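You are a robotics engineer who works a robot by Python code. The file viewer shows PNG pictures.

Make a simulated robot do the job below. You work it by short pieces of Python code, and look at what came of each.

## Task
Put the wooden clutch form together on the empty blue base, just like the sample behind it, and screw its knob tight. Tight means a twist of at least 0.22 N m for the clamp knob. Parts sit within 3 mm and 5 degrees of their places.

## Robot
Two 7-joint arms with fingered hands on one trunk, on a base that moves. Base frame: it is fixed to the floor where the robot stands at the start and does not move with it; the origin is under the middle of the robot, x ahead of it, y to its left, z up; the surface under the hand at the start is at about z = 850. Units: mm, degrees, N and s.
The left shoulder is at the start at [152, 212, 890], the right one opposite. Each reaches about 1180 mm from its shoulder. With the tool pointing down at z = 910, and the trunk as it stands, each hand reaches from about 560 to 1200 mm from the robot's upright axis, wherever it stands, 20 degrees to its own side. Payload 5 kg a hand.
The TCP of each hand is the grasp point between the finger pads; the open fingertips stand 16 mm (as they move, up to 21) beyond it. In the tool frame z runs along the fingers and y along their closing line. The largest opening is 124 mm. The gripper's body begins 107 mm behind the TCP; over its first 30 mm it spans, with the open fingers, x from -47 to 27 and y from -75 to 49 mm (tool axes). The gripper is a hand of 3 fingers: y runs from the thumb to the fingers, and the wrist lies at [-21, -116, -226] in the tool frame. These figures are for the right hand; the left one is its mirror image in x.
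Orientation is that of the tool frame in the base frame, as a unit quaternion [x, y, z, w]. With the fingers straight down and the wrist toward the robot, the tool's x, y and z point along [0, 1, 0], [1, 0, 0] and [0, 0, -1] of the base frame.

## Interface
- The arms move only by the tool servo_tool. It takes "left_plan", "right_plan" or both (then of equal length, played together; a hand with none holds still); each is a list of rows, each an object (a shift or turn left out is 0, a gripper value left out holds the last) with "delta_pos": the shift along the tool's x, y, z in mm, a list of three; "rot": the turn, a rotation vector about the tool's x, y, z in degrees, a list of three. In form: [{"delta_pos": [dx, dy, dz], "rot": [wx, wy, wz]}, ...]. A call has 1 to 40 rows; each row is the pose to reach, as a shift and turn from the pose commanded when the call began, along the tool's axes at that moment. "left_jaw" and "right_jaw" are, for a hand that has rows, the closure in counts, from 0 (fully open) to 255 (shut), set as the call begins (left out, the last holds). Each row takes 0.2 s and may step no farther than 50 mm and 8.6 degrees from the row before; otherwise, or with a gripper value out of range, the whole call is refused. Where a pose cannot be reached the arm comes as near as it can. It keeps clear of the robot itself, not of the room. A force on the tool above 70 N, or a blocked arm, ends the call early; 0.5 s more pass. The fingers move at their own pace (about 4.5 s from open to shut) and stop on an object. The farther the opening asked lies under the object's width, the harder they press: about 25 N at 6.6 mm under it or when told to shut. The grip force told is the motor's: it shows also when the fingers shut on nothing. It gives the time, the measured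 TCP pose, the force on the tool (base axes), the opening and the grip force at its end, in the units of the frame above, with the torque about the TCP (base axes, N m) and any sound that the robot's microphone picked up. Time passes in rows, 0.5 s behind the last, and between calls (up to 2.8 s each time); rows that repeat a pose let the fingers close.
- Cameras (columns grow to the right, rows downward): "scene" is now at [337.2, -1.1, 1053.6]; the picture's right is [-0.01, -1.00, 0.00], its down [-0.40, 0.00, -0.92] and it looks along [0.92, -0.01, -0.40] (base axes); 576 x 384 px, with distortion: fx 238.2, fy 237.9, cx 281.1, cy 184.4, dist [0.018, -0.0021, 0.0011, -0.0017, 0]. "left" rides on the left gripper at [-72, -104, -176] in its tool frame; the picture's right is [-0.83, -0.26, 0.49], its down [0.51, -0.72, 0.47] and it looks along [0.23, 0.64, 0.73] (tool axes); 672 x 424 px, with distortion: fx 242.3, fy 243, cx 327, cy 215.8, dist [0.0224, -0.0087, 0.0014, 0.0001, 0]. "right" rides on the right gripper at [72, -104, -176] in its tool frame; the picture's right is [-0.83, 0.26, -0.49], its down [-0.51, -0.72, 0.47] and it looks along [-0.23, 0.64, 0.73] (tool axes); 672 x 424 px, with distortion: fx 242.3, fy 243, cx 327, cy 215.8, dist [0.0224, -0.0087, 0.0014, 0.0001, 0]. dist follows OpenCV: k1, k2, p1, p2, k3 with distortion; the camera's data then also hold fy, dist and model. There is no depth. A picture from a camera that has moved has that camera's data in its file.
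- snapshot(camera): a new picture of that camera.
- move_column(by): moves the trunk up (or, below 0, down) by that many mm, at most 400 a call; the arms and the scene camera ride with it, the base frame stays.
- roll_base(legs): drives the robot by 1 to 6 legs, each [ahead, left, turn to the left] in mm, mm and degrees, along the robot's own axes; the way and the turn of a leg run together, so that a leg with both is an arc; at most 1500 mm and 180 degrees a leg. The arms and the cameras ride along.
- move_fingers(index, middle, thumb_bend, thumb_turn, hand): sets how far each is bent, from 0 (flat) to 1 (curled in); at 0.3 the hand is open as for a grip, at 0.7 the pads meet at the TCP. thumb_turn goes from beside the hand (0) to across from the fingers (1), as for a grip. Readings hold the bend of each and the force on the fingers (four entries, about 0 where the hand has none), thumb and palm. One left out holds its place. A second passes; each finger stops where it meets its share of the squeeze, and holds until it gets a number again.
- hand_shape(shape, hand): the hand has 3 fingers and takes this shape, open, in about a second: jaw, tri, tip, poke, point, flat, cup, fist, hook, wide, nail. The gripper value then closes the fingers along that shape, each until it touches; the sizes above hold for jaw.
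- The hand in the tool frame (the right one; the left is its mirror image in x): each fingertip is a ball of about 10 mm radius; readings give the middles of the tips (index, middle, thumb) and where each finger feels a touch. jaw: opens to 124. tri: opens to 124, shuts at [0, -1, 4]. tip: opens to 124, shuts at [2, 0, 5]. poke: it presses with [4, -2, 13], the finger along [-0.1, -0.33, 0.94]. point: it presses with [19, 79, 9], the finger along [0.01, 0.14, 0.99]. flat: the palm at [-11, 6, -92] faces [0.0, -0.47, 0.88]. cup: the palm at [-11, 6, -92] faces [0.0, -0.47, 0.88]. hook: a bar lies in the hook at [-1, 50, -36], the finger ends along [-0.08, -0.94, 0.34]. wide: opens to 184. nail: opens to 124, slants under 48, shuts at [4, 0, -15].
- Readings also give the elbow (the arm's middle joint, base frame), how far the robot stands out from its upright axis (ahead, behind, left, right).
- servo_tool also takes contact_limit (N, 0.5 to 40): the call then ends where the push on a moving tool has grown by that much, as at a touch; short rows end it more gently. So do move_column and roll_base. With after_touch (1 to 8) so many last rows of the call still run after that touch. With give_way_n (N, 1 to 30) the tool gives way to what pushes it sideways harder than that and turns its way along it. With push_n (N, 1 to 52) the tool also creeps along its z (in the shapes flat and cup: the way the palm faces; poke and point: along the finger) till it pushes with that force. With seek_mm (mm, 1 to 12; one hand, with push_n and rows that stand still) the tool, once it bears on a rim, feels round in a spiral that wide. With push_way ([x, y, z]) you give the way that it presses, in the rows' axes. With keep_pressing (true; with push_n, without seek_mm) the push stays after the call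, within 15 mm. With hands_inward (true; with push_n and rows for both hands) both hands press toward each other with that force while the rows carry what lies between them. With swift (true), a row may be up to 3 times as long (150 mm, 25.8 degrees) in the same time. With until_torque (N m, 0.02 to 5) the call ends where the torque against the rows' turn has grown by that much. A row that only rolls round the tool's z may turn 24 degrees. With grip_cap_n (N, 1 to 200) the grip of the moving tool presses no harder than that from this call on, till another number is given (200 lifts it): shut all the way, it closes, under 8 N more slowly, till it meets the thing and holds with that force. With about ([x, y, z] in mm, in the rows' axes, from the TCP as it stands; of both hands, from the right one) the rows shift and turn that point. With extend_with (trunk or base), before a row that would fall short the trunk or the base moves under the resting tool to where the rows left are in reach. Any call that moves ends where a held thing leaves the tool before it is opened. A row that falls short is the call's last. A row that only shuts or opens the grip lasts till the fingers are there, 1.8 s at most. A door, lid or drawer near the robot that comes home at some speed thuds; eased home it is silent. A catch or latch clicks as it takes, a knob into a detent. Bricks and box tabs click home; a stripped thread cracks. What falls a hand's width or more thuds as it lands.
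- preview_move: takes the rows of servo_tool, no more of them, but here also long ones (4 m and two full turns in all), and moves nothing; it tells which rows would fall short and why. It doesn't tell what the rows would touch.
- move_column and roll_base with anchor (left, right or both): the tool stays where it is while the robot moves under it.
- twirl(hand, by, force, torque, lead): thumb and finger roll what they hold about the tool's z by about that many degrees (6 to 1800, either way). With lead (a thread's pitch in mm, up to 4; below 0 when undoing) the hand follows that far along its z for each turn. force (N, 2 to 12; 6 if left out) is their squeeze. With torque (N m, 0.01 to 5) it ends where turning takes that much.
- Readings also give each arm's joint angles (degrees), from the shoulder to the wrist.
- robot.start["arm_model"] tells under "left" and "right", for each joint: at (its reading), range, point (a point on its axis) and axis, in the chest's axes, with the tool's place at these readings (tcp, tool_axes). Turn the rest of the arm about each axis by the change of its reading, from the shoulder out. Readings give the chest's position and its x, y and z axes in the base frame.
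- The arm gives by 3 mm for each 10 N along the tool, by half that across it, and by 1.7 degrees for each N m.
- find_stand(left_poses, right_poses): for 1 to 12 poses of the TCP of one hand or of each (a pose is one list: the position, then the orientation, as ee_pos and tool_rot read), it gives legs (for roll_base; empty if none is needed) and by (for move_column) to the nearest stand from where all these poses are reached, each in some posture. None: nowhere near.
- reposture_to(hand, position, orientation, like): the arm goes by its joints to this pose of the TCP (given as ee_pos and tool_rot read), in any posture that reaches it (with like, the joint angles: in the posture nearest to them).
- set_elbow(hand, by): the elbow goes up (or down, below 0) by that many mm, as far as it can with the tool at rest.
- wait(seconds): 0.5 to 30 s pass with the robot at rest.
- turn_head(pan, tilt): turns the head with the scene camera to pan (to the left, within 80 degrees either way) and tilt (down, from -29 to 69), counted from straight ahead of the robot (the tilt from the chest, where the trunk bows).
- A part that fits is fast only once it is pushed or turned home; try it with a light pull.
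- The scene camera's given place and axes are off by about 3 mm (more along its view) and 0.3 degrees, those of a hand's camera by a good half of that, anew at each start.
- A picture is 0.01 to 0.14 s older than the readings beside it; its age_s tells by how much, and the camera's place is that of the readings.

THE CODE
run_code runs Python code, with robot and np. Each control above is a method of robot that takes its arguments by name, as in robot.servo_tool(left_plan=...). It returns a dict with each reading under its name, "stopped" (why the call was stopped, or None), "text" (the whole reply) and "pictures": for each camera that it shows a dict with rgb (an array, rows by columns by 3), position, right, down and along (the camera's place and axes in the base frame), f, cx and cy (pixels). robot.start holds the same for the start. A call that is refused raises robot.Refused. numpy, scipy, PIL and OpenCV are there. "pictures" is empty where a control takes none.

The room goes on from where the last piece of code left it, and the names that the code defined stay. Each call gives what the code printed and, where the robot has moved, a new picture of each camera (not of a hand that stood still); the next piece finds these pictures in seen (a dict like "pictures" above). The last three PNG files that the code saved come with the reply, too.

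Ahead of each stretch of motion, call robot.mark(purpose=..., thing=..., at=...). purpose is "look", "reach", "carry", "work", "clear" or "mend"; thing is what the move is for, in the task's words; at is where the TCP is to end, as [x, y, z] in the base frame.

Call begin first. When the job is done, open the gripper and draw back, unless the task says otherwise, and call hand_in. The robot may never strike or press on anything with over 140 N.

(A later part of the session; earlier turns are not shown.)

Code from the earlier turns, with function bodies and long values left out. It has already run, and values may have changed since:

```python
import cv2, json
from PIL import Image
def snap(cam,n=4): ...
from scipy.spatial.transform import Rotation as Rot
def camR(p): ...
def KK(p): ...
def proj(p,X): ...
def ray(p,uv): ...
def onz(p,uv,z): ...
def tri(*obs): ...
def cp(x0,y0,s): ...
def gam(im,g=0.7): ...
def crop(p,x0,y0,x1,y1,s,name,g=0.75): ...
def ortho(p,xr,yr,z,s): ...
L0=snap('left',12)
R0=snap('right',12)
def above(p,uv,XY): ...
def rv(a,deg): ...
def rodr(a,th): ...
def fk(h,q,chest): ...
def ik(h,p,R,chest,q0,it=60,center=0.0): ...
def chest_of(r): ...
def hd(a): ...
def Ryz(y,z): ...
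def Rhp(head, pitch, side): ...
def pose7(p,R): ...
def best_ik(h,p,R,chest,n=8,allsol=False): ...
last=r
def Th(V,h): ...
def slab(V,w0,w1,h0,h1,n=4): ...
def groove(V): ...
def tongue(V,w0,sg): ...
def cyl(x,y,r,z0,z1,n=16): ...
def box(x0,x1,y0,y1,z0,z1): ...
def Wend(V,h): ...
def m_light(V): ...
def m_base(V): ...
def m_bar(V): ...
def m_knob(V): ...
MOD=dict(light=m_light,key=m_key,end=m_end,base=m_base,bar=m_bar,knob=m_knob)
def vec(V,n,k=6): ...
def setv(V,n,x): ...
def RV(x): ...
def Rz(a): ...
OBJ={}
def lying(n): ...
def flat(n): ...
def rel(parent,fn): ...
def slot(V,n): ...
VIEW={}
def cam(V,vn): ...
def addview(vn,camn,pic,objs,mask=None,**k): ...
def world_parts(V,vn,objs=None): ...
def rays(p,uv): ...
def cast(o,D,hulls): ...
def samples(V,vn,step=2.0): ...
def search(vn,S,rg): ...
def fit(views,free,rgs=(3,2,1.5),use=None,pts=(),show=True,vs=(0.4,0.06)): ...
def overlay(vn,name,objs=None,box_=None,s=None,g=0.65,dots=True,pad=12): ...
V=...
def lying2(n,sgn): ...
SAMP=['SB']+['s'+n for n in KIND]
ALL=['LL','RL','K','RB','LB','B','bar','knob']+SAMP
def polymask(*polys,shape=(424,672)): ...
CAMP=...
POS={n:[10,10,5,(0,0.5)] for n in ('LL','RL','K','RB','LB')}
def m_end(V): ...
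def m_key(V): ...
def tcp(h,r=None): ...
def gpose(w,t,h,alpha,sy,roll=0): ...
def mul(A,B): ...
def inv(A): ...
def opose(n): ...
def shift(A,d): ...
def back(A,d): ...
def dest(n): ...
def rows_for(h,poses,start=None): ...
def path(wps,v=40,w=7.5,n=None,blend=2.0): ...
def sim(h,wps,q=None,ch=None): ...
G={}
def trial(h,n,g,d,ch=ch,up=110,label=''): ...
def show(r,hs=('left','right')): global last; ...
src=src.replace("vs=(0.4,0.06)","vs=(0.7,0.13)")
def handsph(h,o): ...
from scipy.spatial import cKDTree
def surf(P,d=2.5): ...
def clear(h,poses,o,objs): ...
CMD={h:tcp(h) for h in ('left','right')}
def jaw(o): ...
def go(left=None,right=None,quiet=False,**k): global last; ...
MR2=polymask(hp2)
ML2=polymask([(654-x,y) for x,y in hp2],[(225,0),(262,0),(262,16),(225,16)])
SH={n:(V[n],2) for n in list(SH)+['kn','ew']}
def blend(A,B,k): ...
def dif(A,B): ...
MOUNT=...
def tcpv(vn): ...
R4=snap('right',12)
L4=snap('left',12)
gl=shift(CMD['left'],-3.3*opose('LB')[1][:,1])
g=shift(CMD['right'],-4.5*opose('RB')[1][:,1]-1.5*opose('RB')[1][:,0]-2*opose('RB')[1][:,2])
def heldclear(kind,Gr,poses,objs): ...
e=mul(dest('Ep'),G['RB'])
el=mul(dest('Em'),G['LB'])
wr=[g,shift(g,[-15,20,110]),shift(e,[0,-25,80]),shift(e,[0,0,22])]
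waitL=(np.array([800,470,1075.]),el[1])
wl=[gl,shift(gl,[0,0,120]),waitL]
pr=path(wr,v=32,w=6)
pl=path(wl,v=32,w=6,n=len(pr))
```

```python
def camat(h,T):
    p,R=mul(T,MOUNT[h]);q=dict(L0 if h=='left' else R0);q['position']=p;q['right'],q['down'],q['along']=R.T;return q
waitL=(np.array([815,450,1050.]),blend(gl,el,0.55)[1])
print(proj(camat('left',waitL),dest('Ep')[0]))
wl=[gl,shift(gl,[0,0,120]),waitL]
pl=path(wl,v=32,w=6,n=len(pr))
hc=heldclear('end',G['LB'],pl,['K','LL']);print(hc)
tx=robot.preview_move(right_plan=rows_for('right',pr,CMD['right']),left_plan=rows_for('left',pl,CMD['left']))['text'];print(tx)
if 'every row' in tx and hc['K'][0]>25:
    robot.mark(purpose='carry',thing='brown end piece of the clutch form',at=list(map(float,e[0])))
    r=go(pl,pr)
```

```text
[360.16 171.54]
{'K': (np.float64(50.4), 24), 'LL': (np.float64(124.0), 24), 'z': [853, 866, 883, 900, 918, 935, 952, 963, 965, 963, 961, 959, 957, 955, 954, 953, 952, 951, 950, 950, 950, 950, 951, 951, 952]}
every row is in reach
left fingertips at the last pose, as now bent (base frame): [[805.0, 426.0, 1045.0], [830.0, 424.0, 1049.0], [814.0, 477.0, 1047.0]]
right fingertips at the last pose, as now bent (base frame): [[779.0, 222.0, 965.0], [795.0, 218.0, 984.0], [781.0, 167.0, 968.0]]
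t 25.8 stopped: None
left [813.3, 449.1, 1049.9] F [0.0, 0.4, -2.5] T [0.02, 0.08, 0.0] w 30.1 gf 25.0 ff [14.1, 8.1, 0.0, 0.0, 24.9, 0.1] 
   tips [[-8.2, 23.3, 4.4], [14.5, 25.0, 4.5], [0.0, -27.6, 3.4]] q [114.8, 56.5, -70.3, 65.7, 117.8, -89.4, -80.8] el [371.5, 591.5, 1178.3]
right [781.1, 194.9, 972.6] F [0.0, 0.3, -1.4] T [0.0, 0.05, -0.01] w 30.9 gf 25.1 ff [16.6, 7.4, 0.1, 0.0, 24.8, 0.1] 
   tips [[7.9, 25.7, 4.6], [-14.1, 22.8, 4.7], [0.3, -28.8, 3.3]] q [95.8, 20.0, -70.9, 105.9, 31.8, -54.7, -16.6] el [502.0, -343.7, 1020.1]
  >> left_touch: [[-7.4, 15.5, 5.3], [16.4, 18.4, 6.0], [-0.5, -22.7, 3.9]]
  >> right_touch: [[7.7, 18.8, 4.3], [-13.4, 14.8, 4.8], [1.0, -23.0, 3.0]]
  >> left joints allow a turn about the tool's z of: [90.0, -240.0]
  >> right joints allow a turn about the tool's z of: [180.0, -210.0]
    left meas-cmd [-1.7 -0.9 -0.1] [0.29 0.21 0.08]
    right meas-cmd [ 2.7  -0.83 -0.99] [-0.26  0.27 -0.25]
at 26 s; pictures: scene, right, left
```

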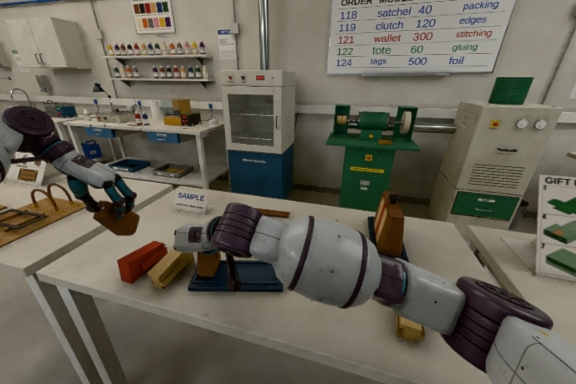

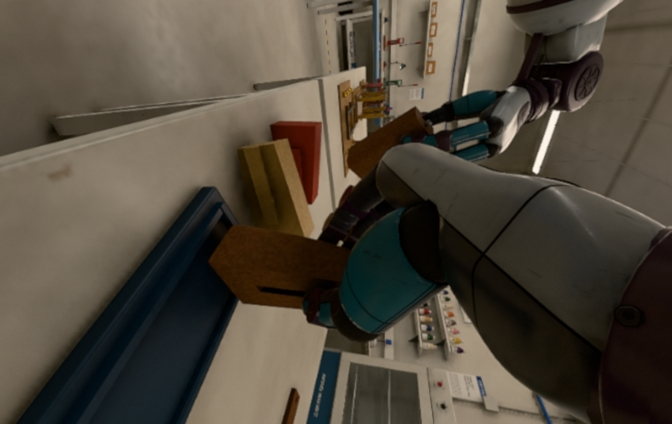

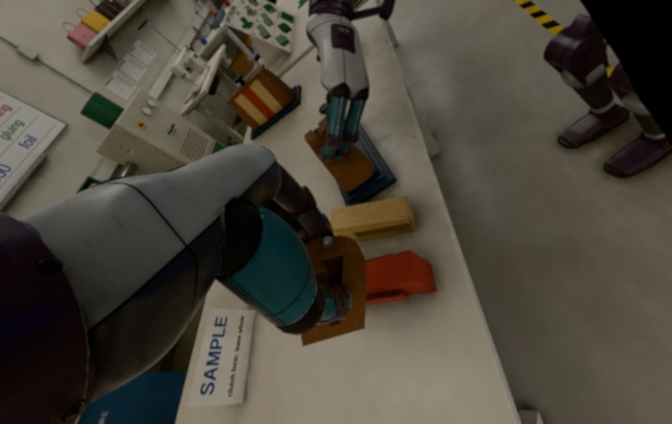

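```python
def freeobj(n,kind,T0,c=(20,0,50)):
    setv(V,n,np.zeros(6));c=np.array(c,float);cw=T0[0]+T0[1]@c
    def f(V,v=None):
        x=vec(V,n);R=RV(x[3:])@T0[1];return cw+x[:3]-R@c,R
    OBJ[n]=(kind,f)
def inB(T,n):
    """pose error in the base's axes (w: to the left, t: toward the robot, h) against slot n"""
    A=mul(inv(opose('B')),T);s=slot(V,n);return A[0]-s[0],Rot.from_matrix(A[1]@s[1].T).as_rotvec(degrees=True)
hp3=[(316,238),(335,205),(345,187),(360,180),(375,165),(390,145),(420,141),(500,170),(590,188),(672,222),(672,424),(560,424),(480,345),(445,292),(380,338),(355,342),(332,330),(310,325),(301,308),(305,293),(322,284),(338,284),(348,250)]
MR3=polymask(hp3);ML3=polymask([(654-x,y) for x,y in hp3])
R5=snap('right',12);L5=snap('left',12);S5=snap('scene',8)
freeobj('h1','end',mul(tcp('right'),inv(G['RB'])));freeobj('h2','end',mul(tcp('left'),inv(G['LB'])))
ST=['LL','RL','K','B','bar','knob']+SAMP
addview('R5','right',R5,ST+['h1','h2'],MR3|polymask([(415,105),(500,85),(520,160),(400,145)]))
addview('L5','left',L5,ST+['h1','h2'],ML3|polymask([(305,0),(390,0),(368,90),(360,140),(342,162),(320,155),(320,100)]))
addview('S5','scene',S5,ST+['h1','h2'],polymask([(172,228),(210,220),(228,200),(300,215),(360,228),(576,300),(576,384),(480,360),(380,305),(290,295),(278,262),(240,262),(240,292),(225,292),(222,255),(175,253)],[(0,100),(50,110),(140,190),(130,220),(85,210),(0,170)],shape=(384,576)))
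F6=[5,5,5,3,3,3]
fit(['R5','L5','S5'],{'h1':F6,'h2':F6},rgs=(4,3,2,1.5),show=2)
print(inB(opose('h1'),'Ep'))
BS={n:(V[n],1) for n in 'pw pt rw bh rh bw bt'.split()}
fit(list(VIEW),{**CAMP,**POS,'zt':5,'h1':F6,'h2':F6,**BS},rgs=(1.5,1.2))
print(inB(opose('h1'),'Ep'))
overlay('R5','a.png',box_=(20,110,360,424),g=0.45,s=4);overlay('L5','b.png',box_=(285,110,445,355),g=0.5,s=5);overlay('S5','c.png',['h1','B'])
```

```text
n 2388 med px 0.078
h1 0.83(0.23) 0.89(0.20) -2.38(0.28) 1.64(0.24) -0.59(0.27) -2.58(0.27); h2 -1.41(0.21) 1.59(0.18) -1.87(0.26) -0.28(0.24) 3.80(0.15) -0.70(0.24); v_R5 -1.02(0.23) -1.20(0.26) 1.25(0.27) -0.09(0.04) 0.04(0.04) 0.10(0.02); v_L5 0.47(0.33) 0.24(0.35) 0.85(0.35) -0.11(0.04) 0.11(0.04) 0.01(0.05); v_S5 0.04(0.59) -0.02(0.58) -0.10(0.31) -0.03(0.05) 0.04(0.04) -0.02(0.03)
(array([ 1.22, -2.63, 18.14]), array([-0.27, -1.4 , -2.83]))
n 14533 med px 0.09
c_scene 0.11(0.71) 0.34(0.66) 0.97(0.63) -0.28(0.08) 0.21(0.09) -0.10(0.08); c_left 0.01(0.45) 0.24(0.46) 0.05(0.58) -0.03(0.06) 0.21(0.06) 0.05(0.06); c_right 0.24(0.45) -1.68(0.48) 5.55(0.52) -0.08(0.05) 0.03(0.06) -0.00(0.06); LL 865.14(0.41) 303.32(0.47) 156.08(0.09); RL 712.12(0.51) -314.91(0.43) 158.17(0.07); K 767.84(0.46) 429.19(0.45) -19.89(0.10); RB 655.85(0.45) -184.29(0.41) -49.14(0.09); LB 976.12(0.55) 548.88(0.56) -168.90(0.12); B 779.33(0.38) 114.19(0.41) 88.23(0.06); SB 952.30(0.57) -390.51(0.50) -16.13(0.07); bar 1139.77(0.49) 43.59(0.62) 77.06(0.12); knob 775.67(0.43) -119.36(0.42); zt 849.03(0.42); h1 1.01(0.43) 0.89(0.47) -2.01(0.50) 1.65(0.25) -0.61(0.28) -2.59(0.28); h2 -1.36(0.48) 1.65(0.50) -1.51(0.50) -0.29(0.24) 3.82(0.16) -0.71(0.25); pw 113.35(0.15); pt 38.05(0.10); rw 5.80(0.11); bh 15.39(0.11); rh 8.91(0.11); bw 129.87(0.10); bt 54.67(0.05)
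(array([ 1.23, -2.66, 18.08]), array([-0.29, -1.41, -2.86]))
a.png R5 (20, 110, 360, 424) 4
b.png L5 (285, 110, 445, 355) 5
c.png S5 (174, 246, 294, 304) 12
at 26 s; pictures: a.png, b.png, c.png
```

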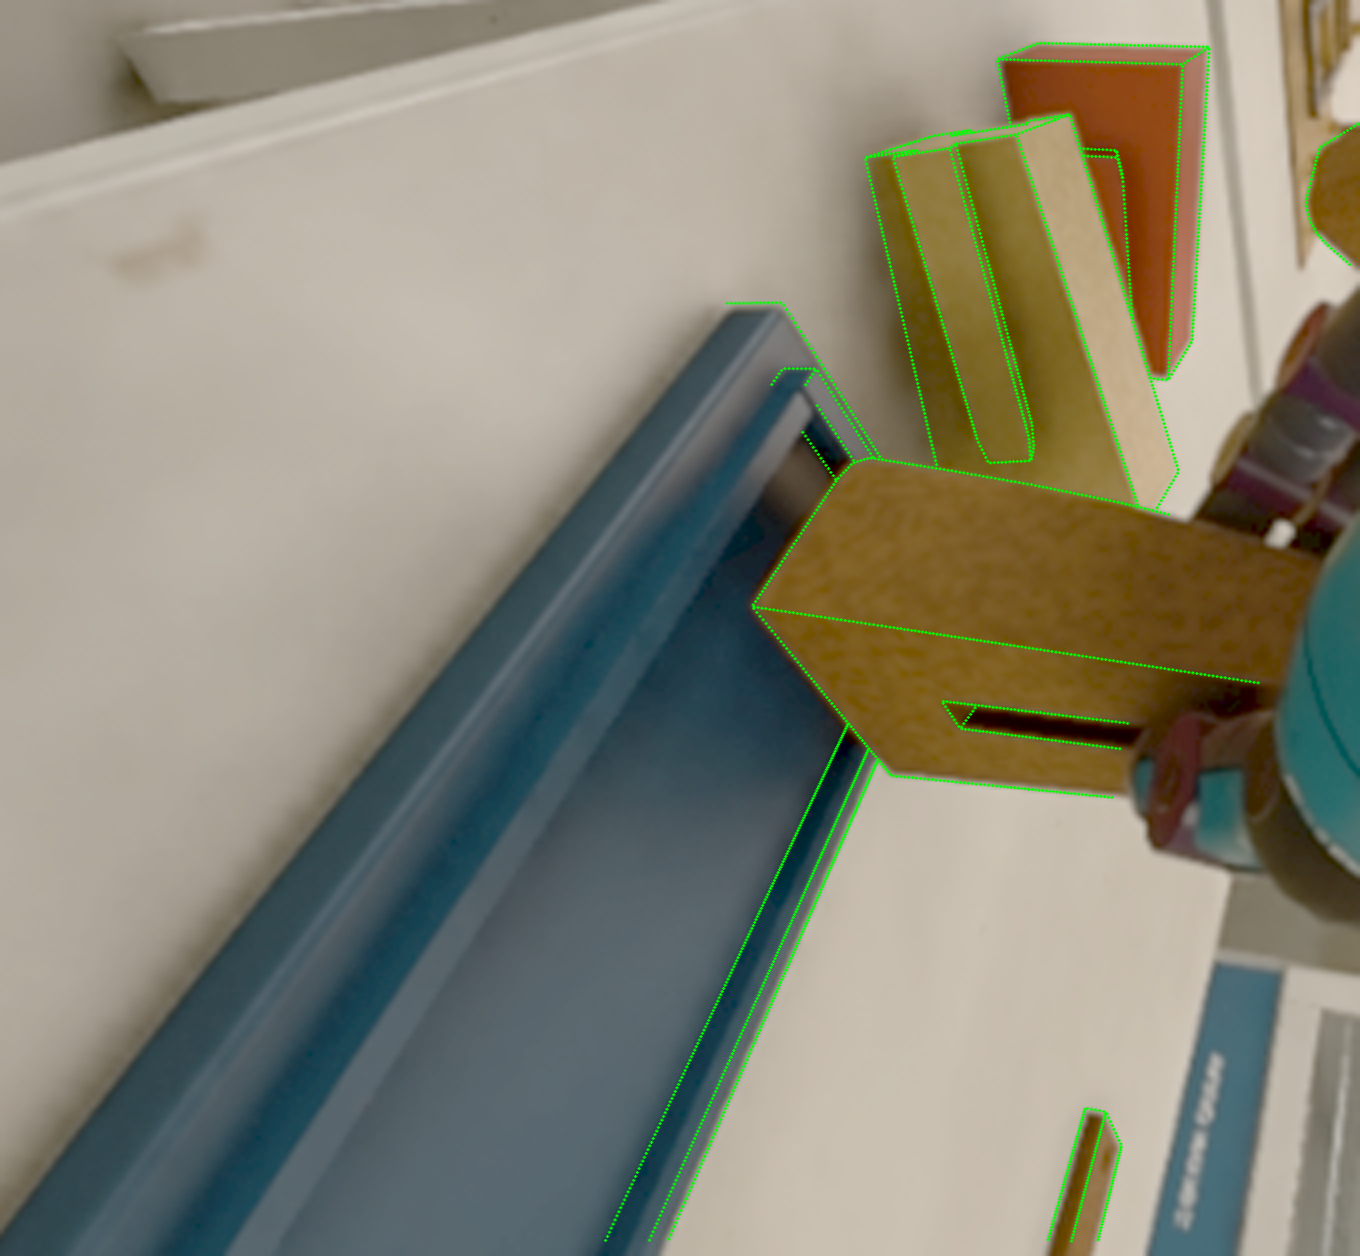

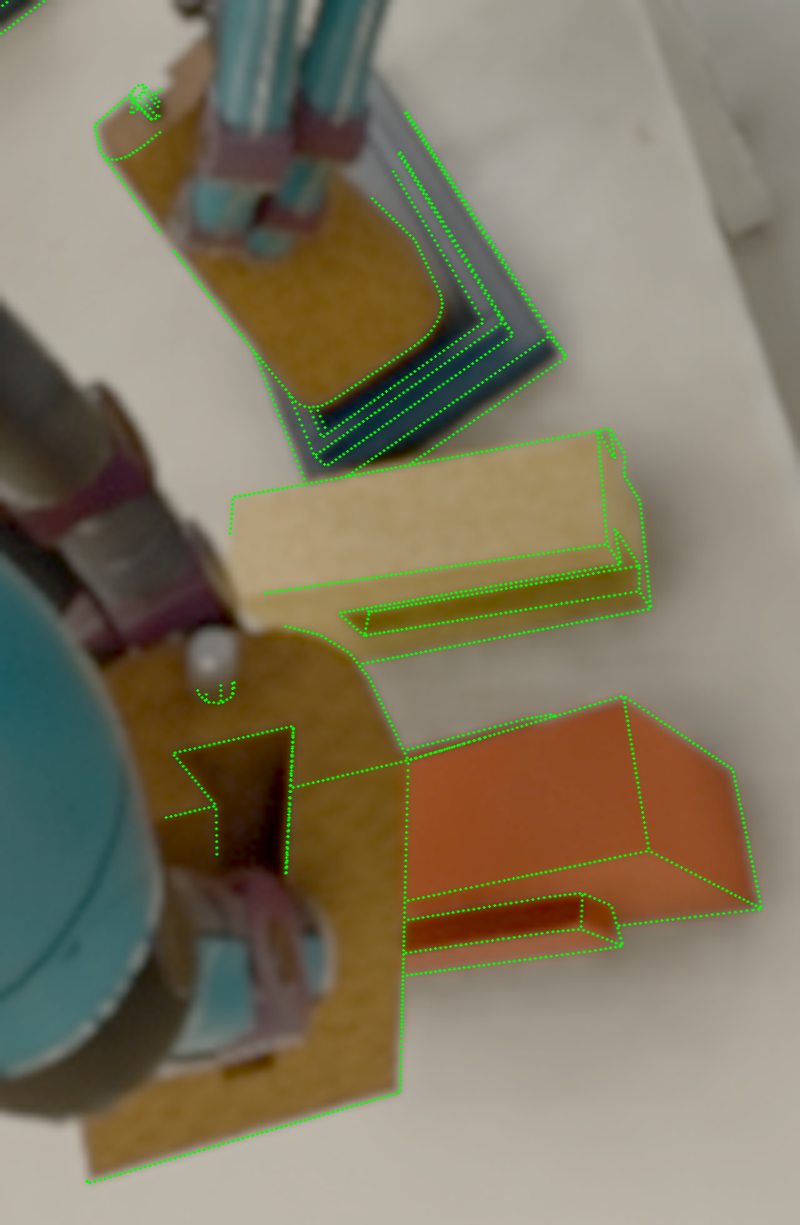

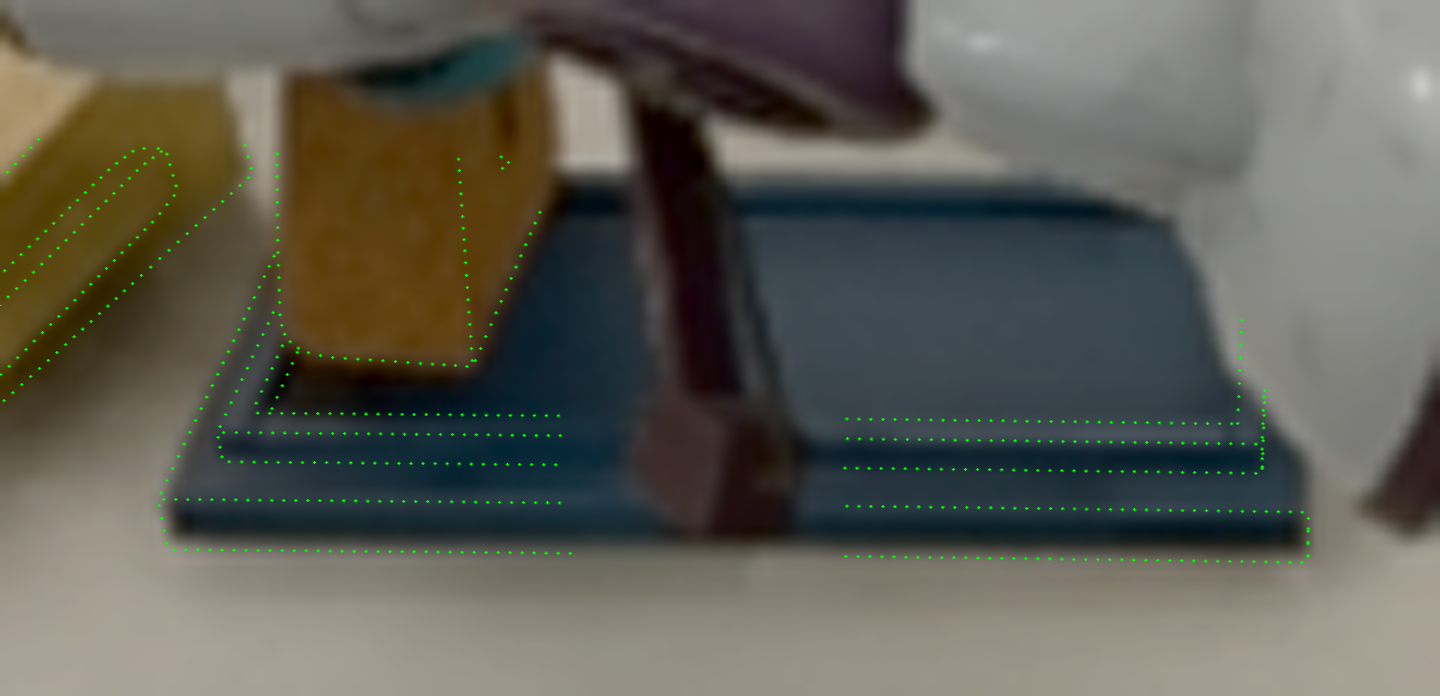

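```python
src=src.replace("""                if not(okv[a] and okv[b]): continue
                L=np.linalg.norm(U[a]-U[b]);n=int(L/step+0.6)
                for s in (np.arange(n)+.5)/max(n,1): S.append((k,a,b,s))
""","""                s0,s1=0,1;L=np.linalg.norm(U[a]-U[b])
                if not(okv[a] and okv[b]):
                    ss=np.linspace(0,1,30);q=cc[a]+ss[:,None]*(cc[b]-cc[a]);ss=ss[(q[:,2]>20)&(np.hypot(q[:,0],q[:,1])<1.7*q[:,2])]
                    if len(ss)<2: continue
                    s0,s1=ss[0],ss[-1];L=np.linalg.norm(np.diff(proj(c,allP[a]+np.array([[s0],[s1]])*(allP[b]-allP[a])),axis=0))
                n=int(L/step+0.6)
                for s in (np.arange(n)+.5)/max(n,1): S.append((k,a,b,s0+s*(s1-s0)))
""").replace("cyl(V['wp'],0,3,","cyl(V['wp'],0,3.5,");exec(src)
SH={n:(V[n],1.5) for n in SH}
fit(list(VIEW),{**CAMP,**POS,'zt':5,'h1':F6,'h2':F6,**SH,'gap':1,'tc':1,'tl':3},rgs=(2,1.5,1.2))
print(inB(opose('h1'),'Ep'))
def rect(vn,T,xr,yr,s=8,g=0.6):
    xs=np.arange(xr[0],xr[1],1/s);ys=np.arange(yr[1],yr[0],-1/s);X,Y=np.meshgrid(xs,ys)
    uv=proj(cam(V,vn),np.stack([X,Y,0*X],-1)@T[1].T+T[0]).astype(np.float32)
    return cv2.remap(gam(VIEW[vn]['pic']['rgb'],g),uv[...,0],uv[...,1],cv2.INTER_CUBIC),X,Y
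ims=[]
for vn in ('R0','L0','R3','R4'):
    im,X,Y=rect(vn,shift(opose('bar'),[0,0,V['ah']]),(-100,100),(-25,25),6);ims.append(im);o=[]
    for c in (-81,0,81):
        m=np.hypot(X-c,Y)<9;a=im[...,0].astype(float);w=np.clip(np.percentile(a[m],70)-a-6,0,None)*m
        o.append([(w*X).sum()/w.sum(),(w*Y).sum()/w.sum()])
    print(vn,np.array(o).ravel())
Image.fromarray(np.vstack(ims)).save('a.png')
p,R=opose('sbar');c=cam(V,'R3');k=cp(520,100,7)
for u in ((450,565),(635,598),(530,543),(560,628),(475,585),(597,600),(536,592)): print(R.T@(onz(c,k(*u),p[2]+V['ah'])-p))
overlay('R5','b.png',box_=(20,110,360,424),g=0.45,s=4);
```

```text
n 14795 med px 0.09
c_scene -0.16(0.74) 0.52(0.66) 1.82(0.82) -0.29(0.08) 0.22(0.09) -0.08(0.08); c_left 0.10(0.45) 0.12(0.47) 0.67(0.73) -0.03(0.06) 0.22(0.06) 0.07(0.06); c_right -0.31(0.50) -1.46(0.48) 6.42(0.66) -0.07(0.05) 0.03(0.06) 0.02(0.06); LL 864.99(0.41) 303.14(0.49) 156.04(0.09); RL 711.84(0.51) -314.12(0.60) 158.12(0.08); K 767.94(0.47) 428.88(0.50) -19.93(0.10); RB 655.82(0.46) -183.64(0.52) -49.12(0.11); LB 975.83(0.57) 548.25(0.68) -168.89(0.14); B 779.15(0.39) 114.31(0.41) 88.22(0.06); SB 951.57(0.60) -389.60(0.68) -16.15(0.07); bar 1138.84(0.58) 43.73(0.62) 77.03(0.12); knob 775.33(0.43) -118.93(0.48); zt 849.05(0.43); h1 0.97(0.44) 0.96(0.47) -1.90(0.51) 1.68(0.25) -0.65(0.28) -2.44(0.27); h2 -1.43(0.48) 1.19(0.58) -1.70(0.50) -0.23(0.25) 3.81(0.16) -0.70(0.25); H 125.33(0.15); T0 70.35(0.10); T1 48.31(0.09); gd 11.04(0.22); hg 29.98(0.41); gn 10.22(0.10); gw 13.18(0.47); ht 30.90(0.36); tn 5.38(0.38); tw 8.80(0.12); td 10.03(0.10); Wl 39.69(0.09); Wk 39.88(0.14); W0 50.00(0.21); W1 31.84(0.24); Wb 4.34(0.15); Wc 0.55(0.12); rc 16.04(0.43); rc1 15.66(0.42); pw 113.18(0.17); pt 38.02(0.10); rw 5.80(0.11); bh 15.18(0.12); rh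 9.16(0.10); bw 129.75(0.14); bt 54.67(0.07); aw 94.16(0.19); at 19.90(0.07); ah 10.29(0.12); kr 17.63(0.10); kh0 16.54(0.30); kh 26.74(0.19); ks 9.25(0.17); kw 13.57(0.18); en 5.82(0.18); kn 10.11(0.41); ew 9.84(0.45); gap 0.16(0.08); tc 2.14(0.50); tl 8.47(1.99)
(array([ 1.41, -2.87, 18.37]), array([-0.33, -1.44, -2.7 ]))
R0 [-81.89   0.12  -0.2    0.51  82.14   0.09]
L0 [-81.42   0.22   0.23   0.5   82.57  -0.19]
R3 [-81.86   0.05   0.33   0.21  82.     0.18]
R4 [-81.83  -0.3   -0.19   0.34  81.25   0.58]
[-84.01   4.83  10.29]
[-79.15  -4.41  10.29]
[-77.94   3.37  10.29]
[-85.58  -3.75  10.29]
[-84.99   2.39  10.29]
[-81.04  -3.18  10.29]
[-82.94  -0.39  10.29]
b.png R5 (20, 110, 360, 424) 4
at 26 s; pictures: a.png, b.png
```

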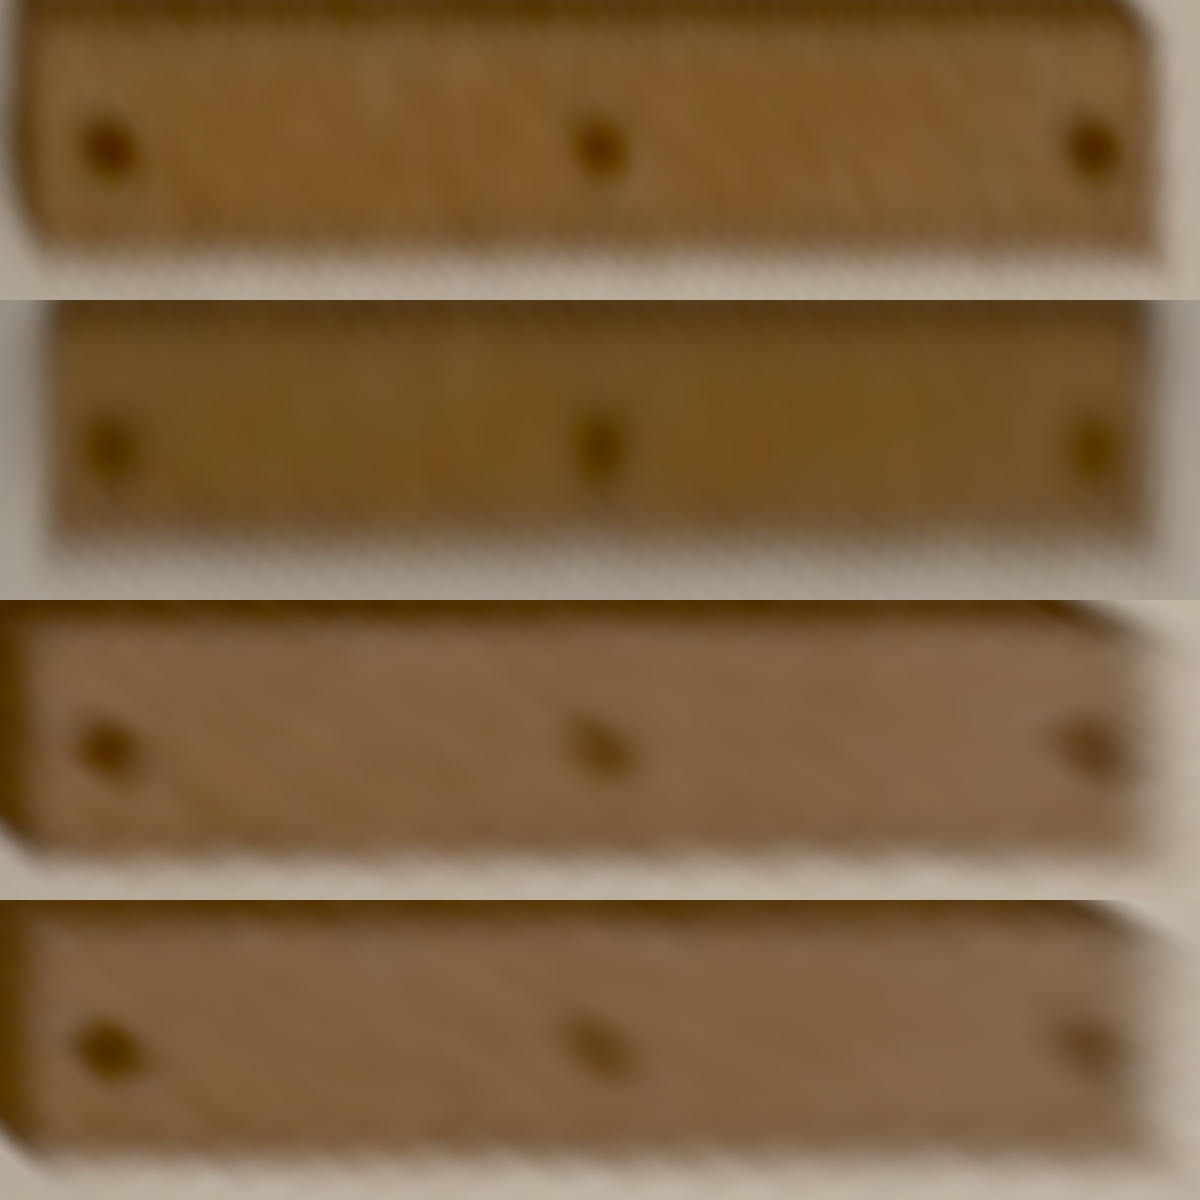

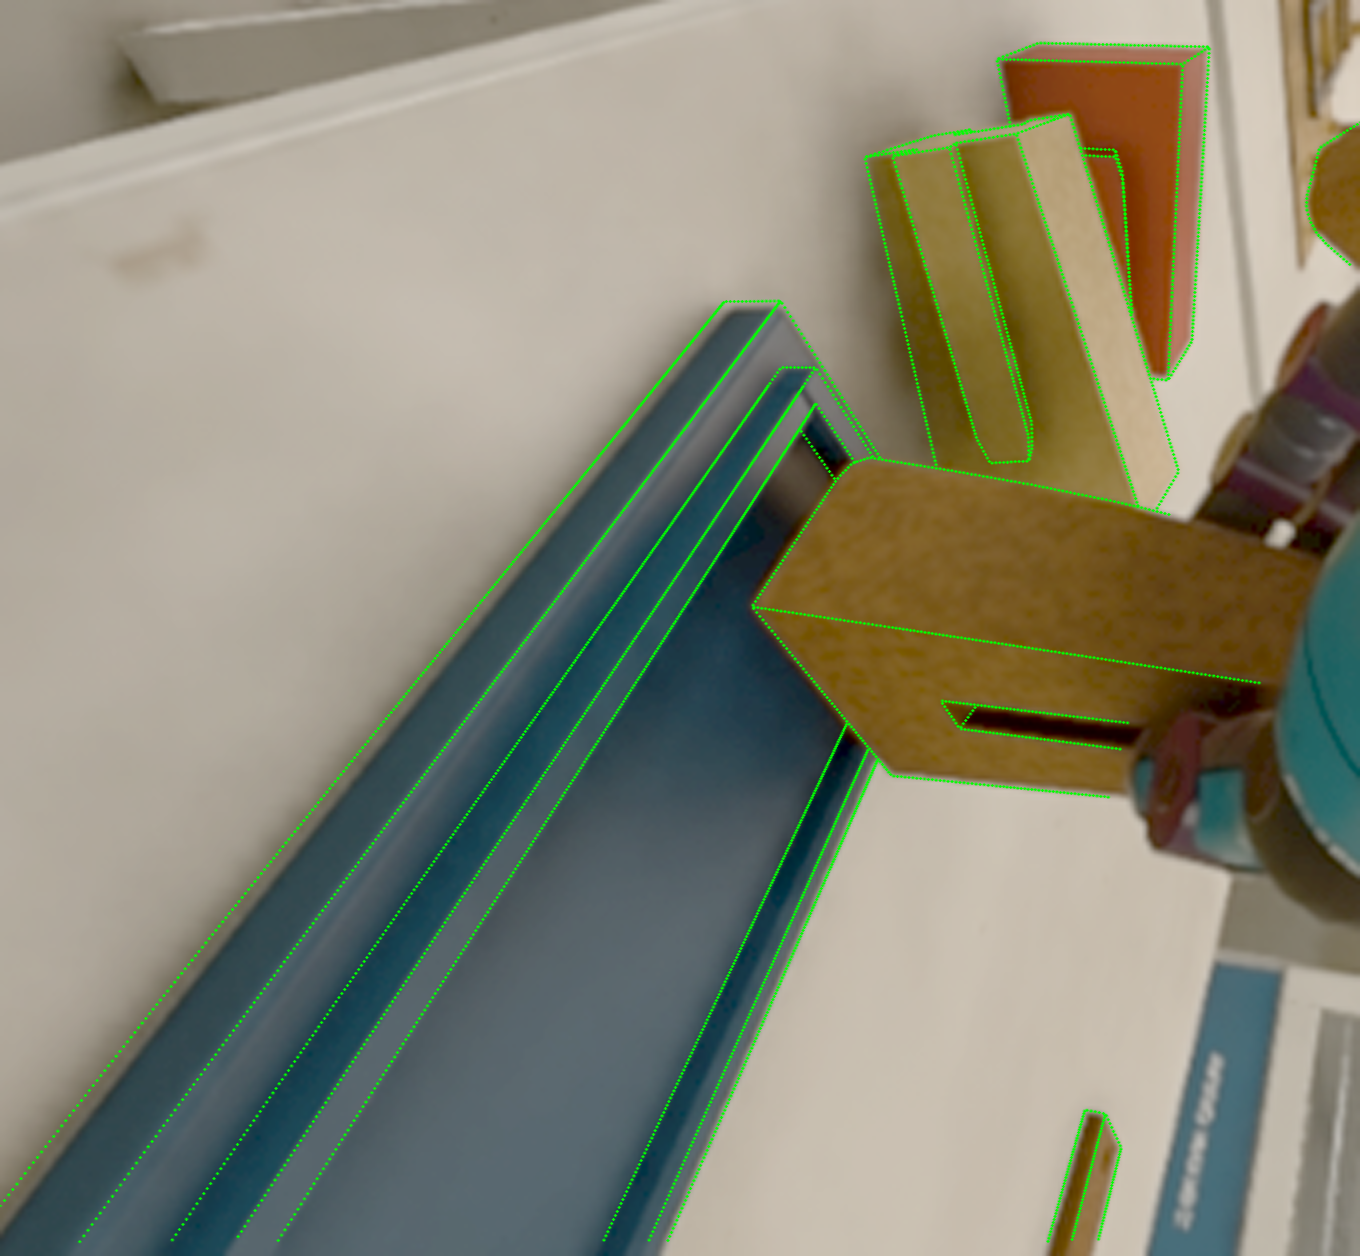

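```python
V['wp']=22
def destw(n,dw=0,dt=0,dh=0):
    s=slot(V,n);return mul(opose('B'),(s[0]+[dw,dt,dh],s[1]))
def hold_to(h,cur,tgt): return mul(mul(tgt,inv(cur)),CMD[h])
CMD['right']=blend(CMD['right'],blend(tcpv('R5'),tcp('right'),0.4),0.6)
CMD['left']=blend(CMD['left'],blend(tcpv('L5'),tcp('left'),0.4),0.6)
G['LB']=mul(inv(opose('h2')),CMD['left'])
cur=opose('h1');G['RB']=mul(inv(cur),CMD['right'])
pr=[hold_to('right',cur,destw('Ep',1.0,0,z)) for z in (16,13,9,5,3,1.5,0.3,-0.7,-1.5,-1.5)]
r=go(right=pr,contact_limit=3)
```

```text
t 28.1 stopped: stopped in row 9 (right hand): the force on the tool changed by as much as was asked; the commanded pose now lies on the row's line, as far along as the tool got
right [776.5, 197.3, 955.1] F [-1.3, 0.3, -1.2] T [0.07, -0.02, 0.02] w 30.5 gf 25.0 ff [16.0, 7.7, 0.1, 0.0, 24.4, 0.0] 
   tips [[8.2, 25.0, 4.9], [-15.3, 23.3, 4.8], [0.2, -29.2, 4.3]] q [96.3, 20.6, -72.8, 105.2, 34.2, -52.3, -19.1] el [504.7, -347.6, 1021.4]
  >> left_touch: [[-7.2, 15.8, 5.4], [15.8, 17.9, 6.2], [-0.1, -22.9, 3.9]]
  >> right_touch: [[9.1, 19.3, 5.8], [-14.0, 15.3, 5.2], [0.2, -23.2, 3.1]]
  >> right joints allow a turn about the tool's z of: [180.0, -210.0]
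  >> stopped in row 9 (right hand): the force on the tool changed by as much as was asked; the commanded pose now lies on the row's line, as far along as the tool got
    right meas-cmd [-0.2   0.06  2.76] [ 0.    0.19 -0.16]
at 28 s; pictures: scene, right
```

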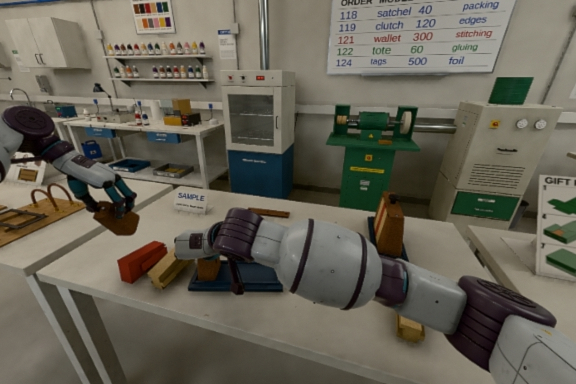

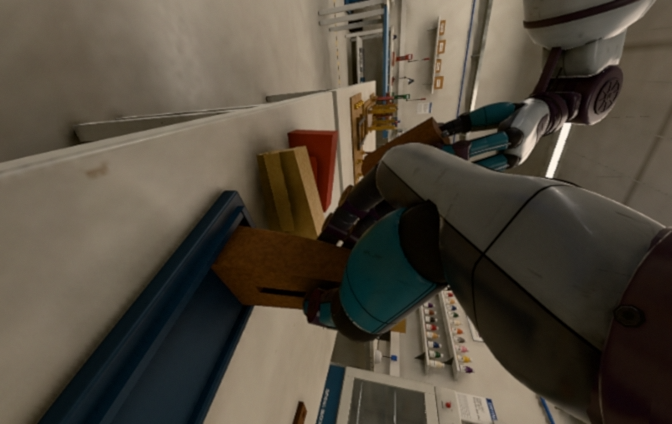

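```python
NV=[5]
def look(objs,masks={},cams=('right','left','scene')):
    NV[0]+=1;out=[]
    for c in cams:
        vn=c[0].upper()+str(NV[0]);addview(vn,c,snap(c,12 if c!='scene' else 6),objs,masks.get(c));out.append(vn)
    return out
def newobj(kind,T):
    n='o%d'%len(OBJ);freeobj(n,kind,T);return n
o=newobj('end',destw('Ep',1))
vs=look(ST+[o,'h2'],dict(right=VIEW['R5']['mask'],left=VIEW['L5']['mask']|polymask([(320,140),(350,168),(368,145),(372,90)]),scene=np.roll(VIEW['S5']['mask'],6,0)))
fit(vs,{o:F6},rgs=(3,2,1.5,1.2),show=2)
print(inB(opose(o),'Ep'))
overlay(vs[0],'a.png',box_=(150,170,360,360),g=0.45,s=6);overlay(vs[1],'b.png',[o,'B'],g=0.5);
```

```text
n 2377 med px 0.08
o18 -0.19(0.38) 0.15(0.28) 1.30(0.52) -0.37(0.35) -0.16(0.40) 0.58(0.34); v_R6 -0.14(0.22) -0.60(0.26) 1.27(0.28) 0.03(0.04) 0.17(0.04) 0.05(0.02); v_L6 -0.02(0.19) 0.35(0.24) 0.49(0.29) -0.07(0.03) 0.12(0.03) -0.01(0.04); v_S6 0.07(0.62) 0.07(0.58) -0.02(0.31) -0.03(0.04) 0.02(0.04) -0.00(0.03)
(array([ 0.82, -0.16,  1.43]), array([-0.17,  0.37,  0.58]))
a.png R6 (150, 170, 360, 360) 6
b.png L6 (299, 124, 409, 217) 10
at 28 s; pictures: a.png, b.png
```

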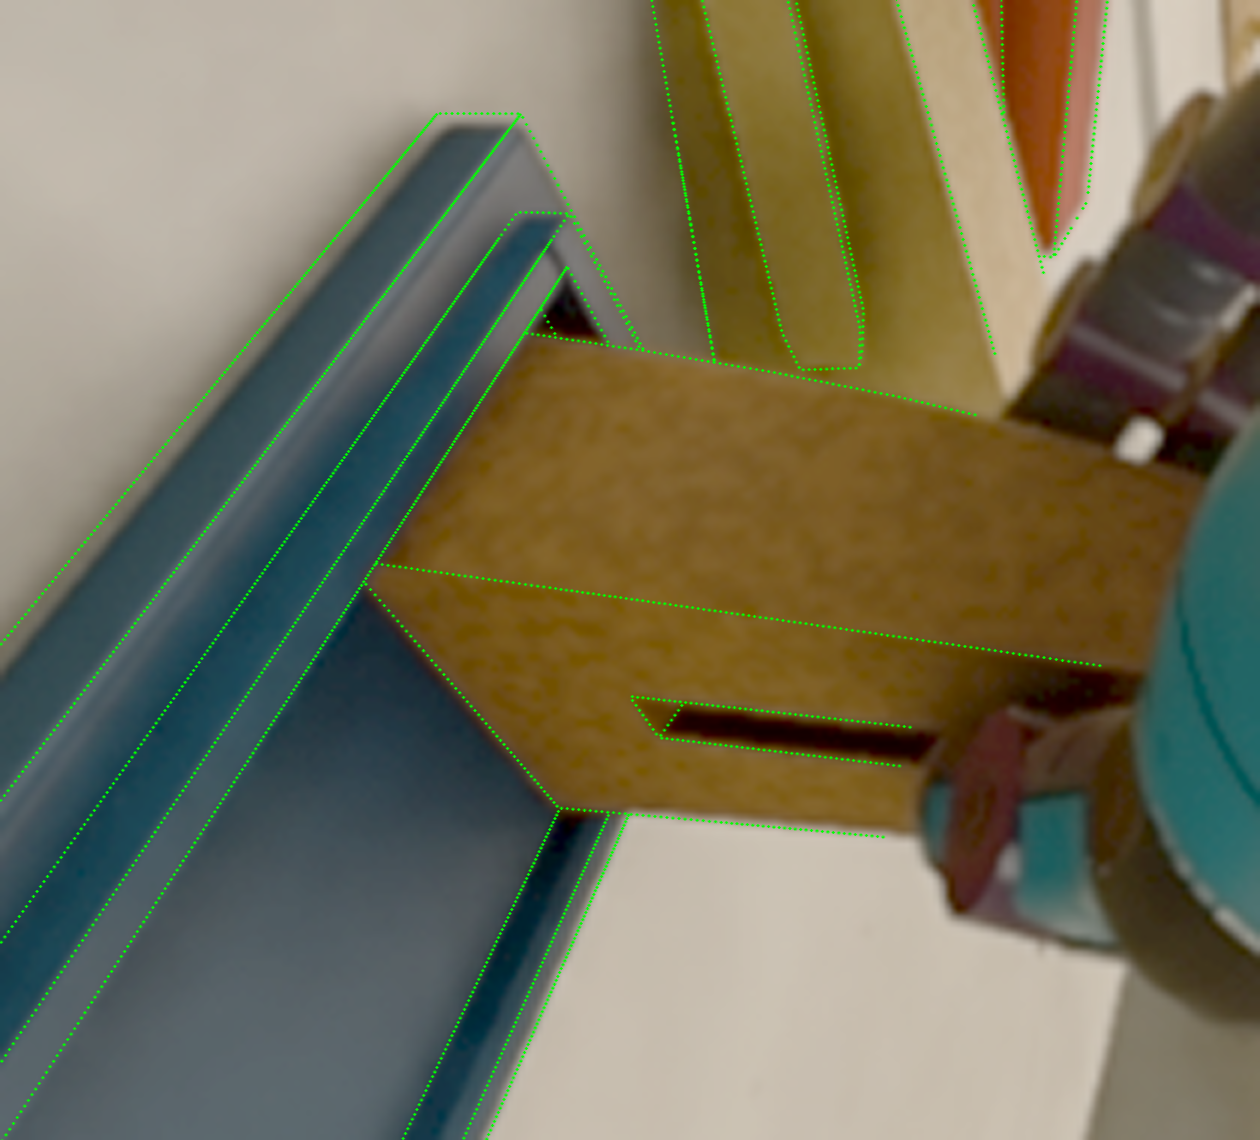

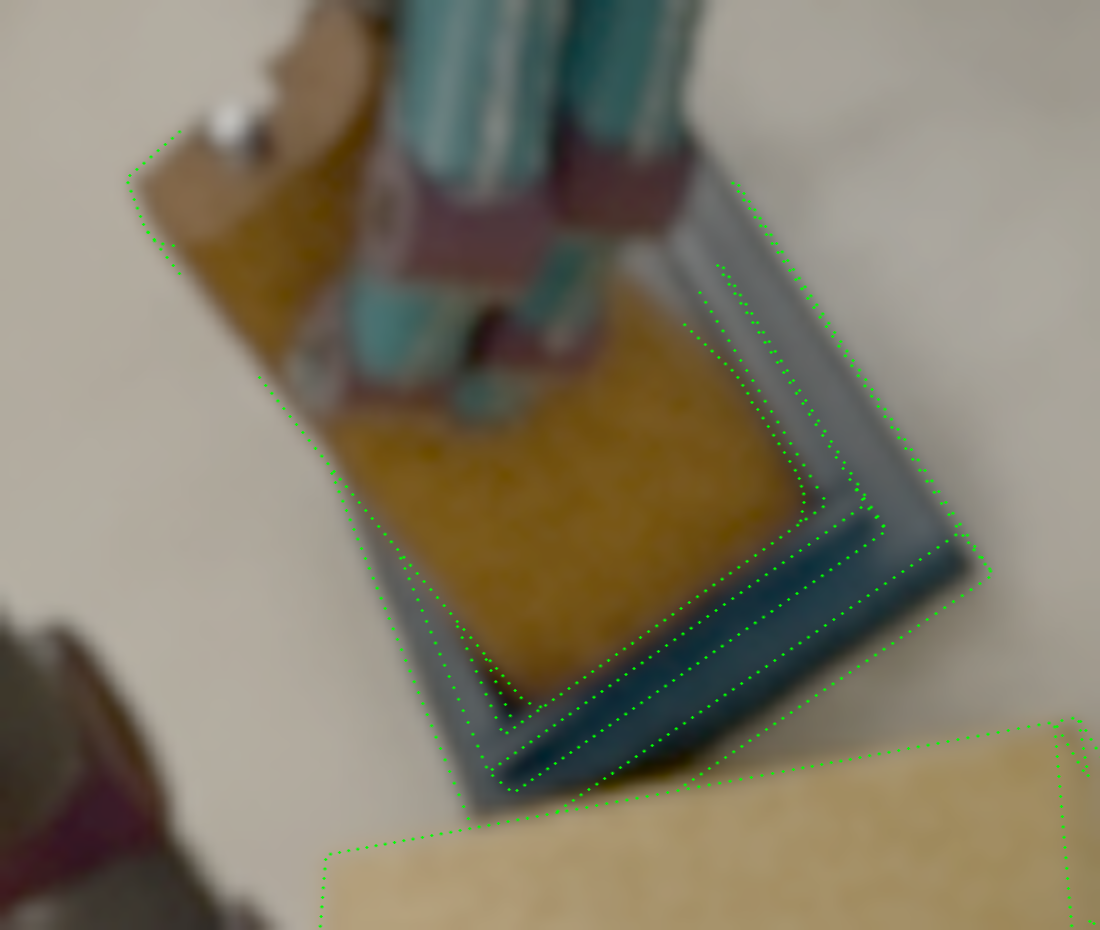

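```python
CMD['right']=blend(tcpv('R6'),tcp('right'),0.4)
a=shift(CMD['right'],[0,0,-0.9])
b=shift(back(a,85),[0,0,25])
robot.mark(purpose='clear',thing='brown end piece of the clutch form',at=list(map(float,b[0])))
r=go(right=[a]*6+path([a,b],v=25),right_jaw=jaw(76))
```

```text
t 32.5 stopped: None
right [711.2, 193.0, 1033.1] F [-0.3, -0.9, 0.2] T [-0.01, 0.03, 0.03] w 76.3 gf 0.1 ff [0.0, 0.1, 0.0, 0.0, 0.0, 0.1] 
   tips [[9.0, 48.1, 5.7], [-15.6, 48.7, 5.5], [0.4, -49.2, 5.0]] q [99.7, 21.2, -69.4, 115.8, 36.4, -63.2, -14.6] el [515.0, -354.4, 1050.0]
  >> left_touch: [[-6.4, 16.2, 6.0], [16.1, 17.9, 6.0], [0.3, -22.7, 3.7]]
  >> right joints allow a turn about the tool's z of: [160.0, -220.0]
    right meas-cmd [-1.39 -0.49 -1.01] [-0.06 -0.   -0.06]
at 32 s; pictures: scene, right
```

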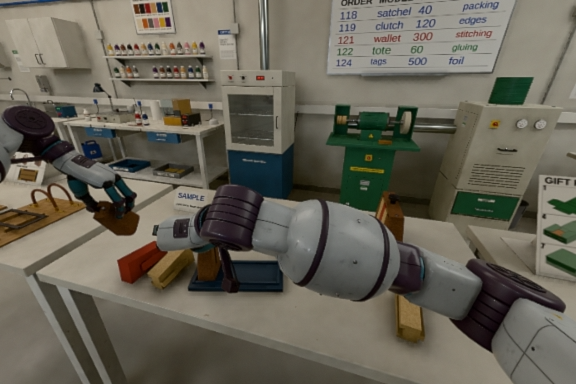

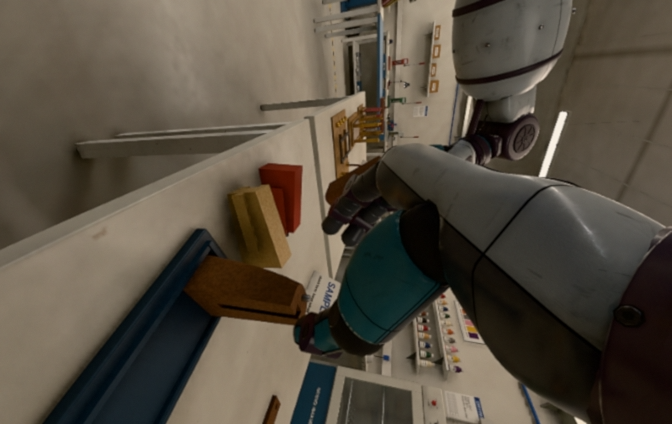

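```python
def seated(n,kind,sl,x=(0,0,0,0)):
    setv(V,n,x)
    def fn(V):
        s=slot(V,sl);x=vec(V,n,4);return s[0]+[x[0],x[1],x[3]],Rz(x[2])@s[1]
    OBJ[n]=(kind,rel('B',fn))
seated('E1','end','Ep',(1,0,0,0))
vs=look(ST+['E1','h2'],dict(right=MR2|polymask([(430,130),(480,130),(480,170),(420,150)])),cams=('right','left'))
VIEW[vs[1]]['mask']=ML3|polymask([(285,0),(400,0),(368,90),(350,125),(300,125)])
fit(vs,{'E1':[3,3,3,1]},rgs=(3,2,1.5,1.2),show=2)
overlay(vs[0],'a.png',['E1'],g=0.45,pad=30);overlay(vs[1],'b.png',['E1','B'],g=0.5,pad=30);
for n,tp in (('RB',[[7.9, 25.7, 4.6], [-14.1, 22.8, 4.7], [0.3, -28.8, 3.3]]),('LB',last['left_fingertips'])):
    X=np.array(tp)@G[n][1].T+G[n][0];print(X,[round(x[0]-Wend(V,x[2]),1) for x in X[:2]])
CMD['right']=blend(CMD['right'],blend(tcpv(vs[0]),tcp('right'),0.4),0.6)
def gpose(w,t,h,alpha,sy,roll=0):
    a=np.radians(alpha);R=RV([0,roll,0])@Ryz([sy,0,0],[0,-np.cos(a),-np.sin(a)])
    return np.array([w,t,h])-R[:,2]*4.8,R
G['RL']=gpose(24,-3.2,109,73,-1)
g=mul(opose('RL'),G['RL']);pre=shift(back(g,35),[0,0,45])
el=mul(destw('Em',-1),G['LB'])
wr=[CMD['right'],(np.array([660,-60,1060.]),blend(CMD['right'],g,0.4)[1]),pre]
wl=[CMD['left'],(np.array([790,260,1135.]),blend(CMD['left'],el,0.7)[1]),shift(el,[0,70,170]),shift(el,[0,0,22])]
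sim('right',wr+[g]);sim('left',wl)
print(robot.preview_move(right_plan=rows_for('right',wr[1:]+[g,shift(g,[20,0,100]),shift(mul(dest('Lm'),G['RL']),[0,0,150]),mul(dest('Lm'),G['RL'])],CMD['right']))['text'])
print(clear('right',path([pre,g],v=15),76,['RL']))
```

```text
n 2049 med px 0.104
E1 0.93(0.19) 0.59(0.21) -0.15(0.26) 1.13(0.21); v_R7 1.18(0.36) -0.26(0.32) -0.31(0.31) -0.21(0.05) -0.08(0.05) -0.01(0.03); v_L7 0.02(0.19) 0.50(0.24) 0.36(0.28) -0.06(0.03) 0.12(0.03) -0.01(0.04)
a.png R7 (153, 225, 341, 354) 7
b.png L7 (281, 89, 427, 235) 6
[[47.96  7.83 82.21]
 [44.69 -6.69 98.67]
 [-6.61  1.44 85.49]] [np.float64(5.6), np.float64(5.6)]
[[ 45.21  -7.27 100.79]
 [ 47.9   12.12  89.17]
 [ -5.18  -0.08  92.55]] [np.float64(6.6), np.float64(6.8)]
1 err 0.0 margin 4 [ 95.  52. -64. 140.  31. -62. -13.] elbow [ 375. -570. 1074.] wrist [ 459. -150. 1188.]
2 err 58.0 margin 0 [ 54.  84. -63. 144. -37. -50.  19.] elbow [ 129. -684. 1128.] wrist [ 337. -322.  980.]
3 err 0.0 margin 1 [ 52.  80. -63. 139. -42. -46.  22.] elbow [ 139. -676. 1094.] wrist [ 354. -321.  940.]
1 err 0.0 margin 9 [ 120.   39.  -70.   58.  126. -106.  -53.] elbow [ 474.  485. 1209.] wrist [ 888.  388. 1331.]
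2 err 0.0 margin 10 [ 117.   27.  -67.   57.  129. -105.  -39.] elbow [ 522.  396. 1186.] wrist [ 917.  231. 1302.]
3 err 0.0 margin 12 [106.  22. -65.  58. 121. -97. -43.] elbow [ 525.  361. 1101.] wrist [ 917.  161. 1154.]
right hand would fall short: row 2, 3, 4, 5 (row 2: joint 4 at its end (1 is at the shoulder); short by 217.0 mm and 18.0 degrees; another posture of the arm reaches the last pose; with extend_with the robot looks for a place from which the rows are in reach)
right fingertips at the last pose, as now bent (base frame): [[768.0, 119.0, 976.0], [791.0, 118.0, 969.0], [774.0, 21.0, 974.0]]
{'RL': (5.7, 6, [0.0, -41.0, -20.0]), 'table': (2.1, 6, [9.0, 48.0, 7.0])}
at 32 s; pictures: scene, a.png, b.png
```

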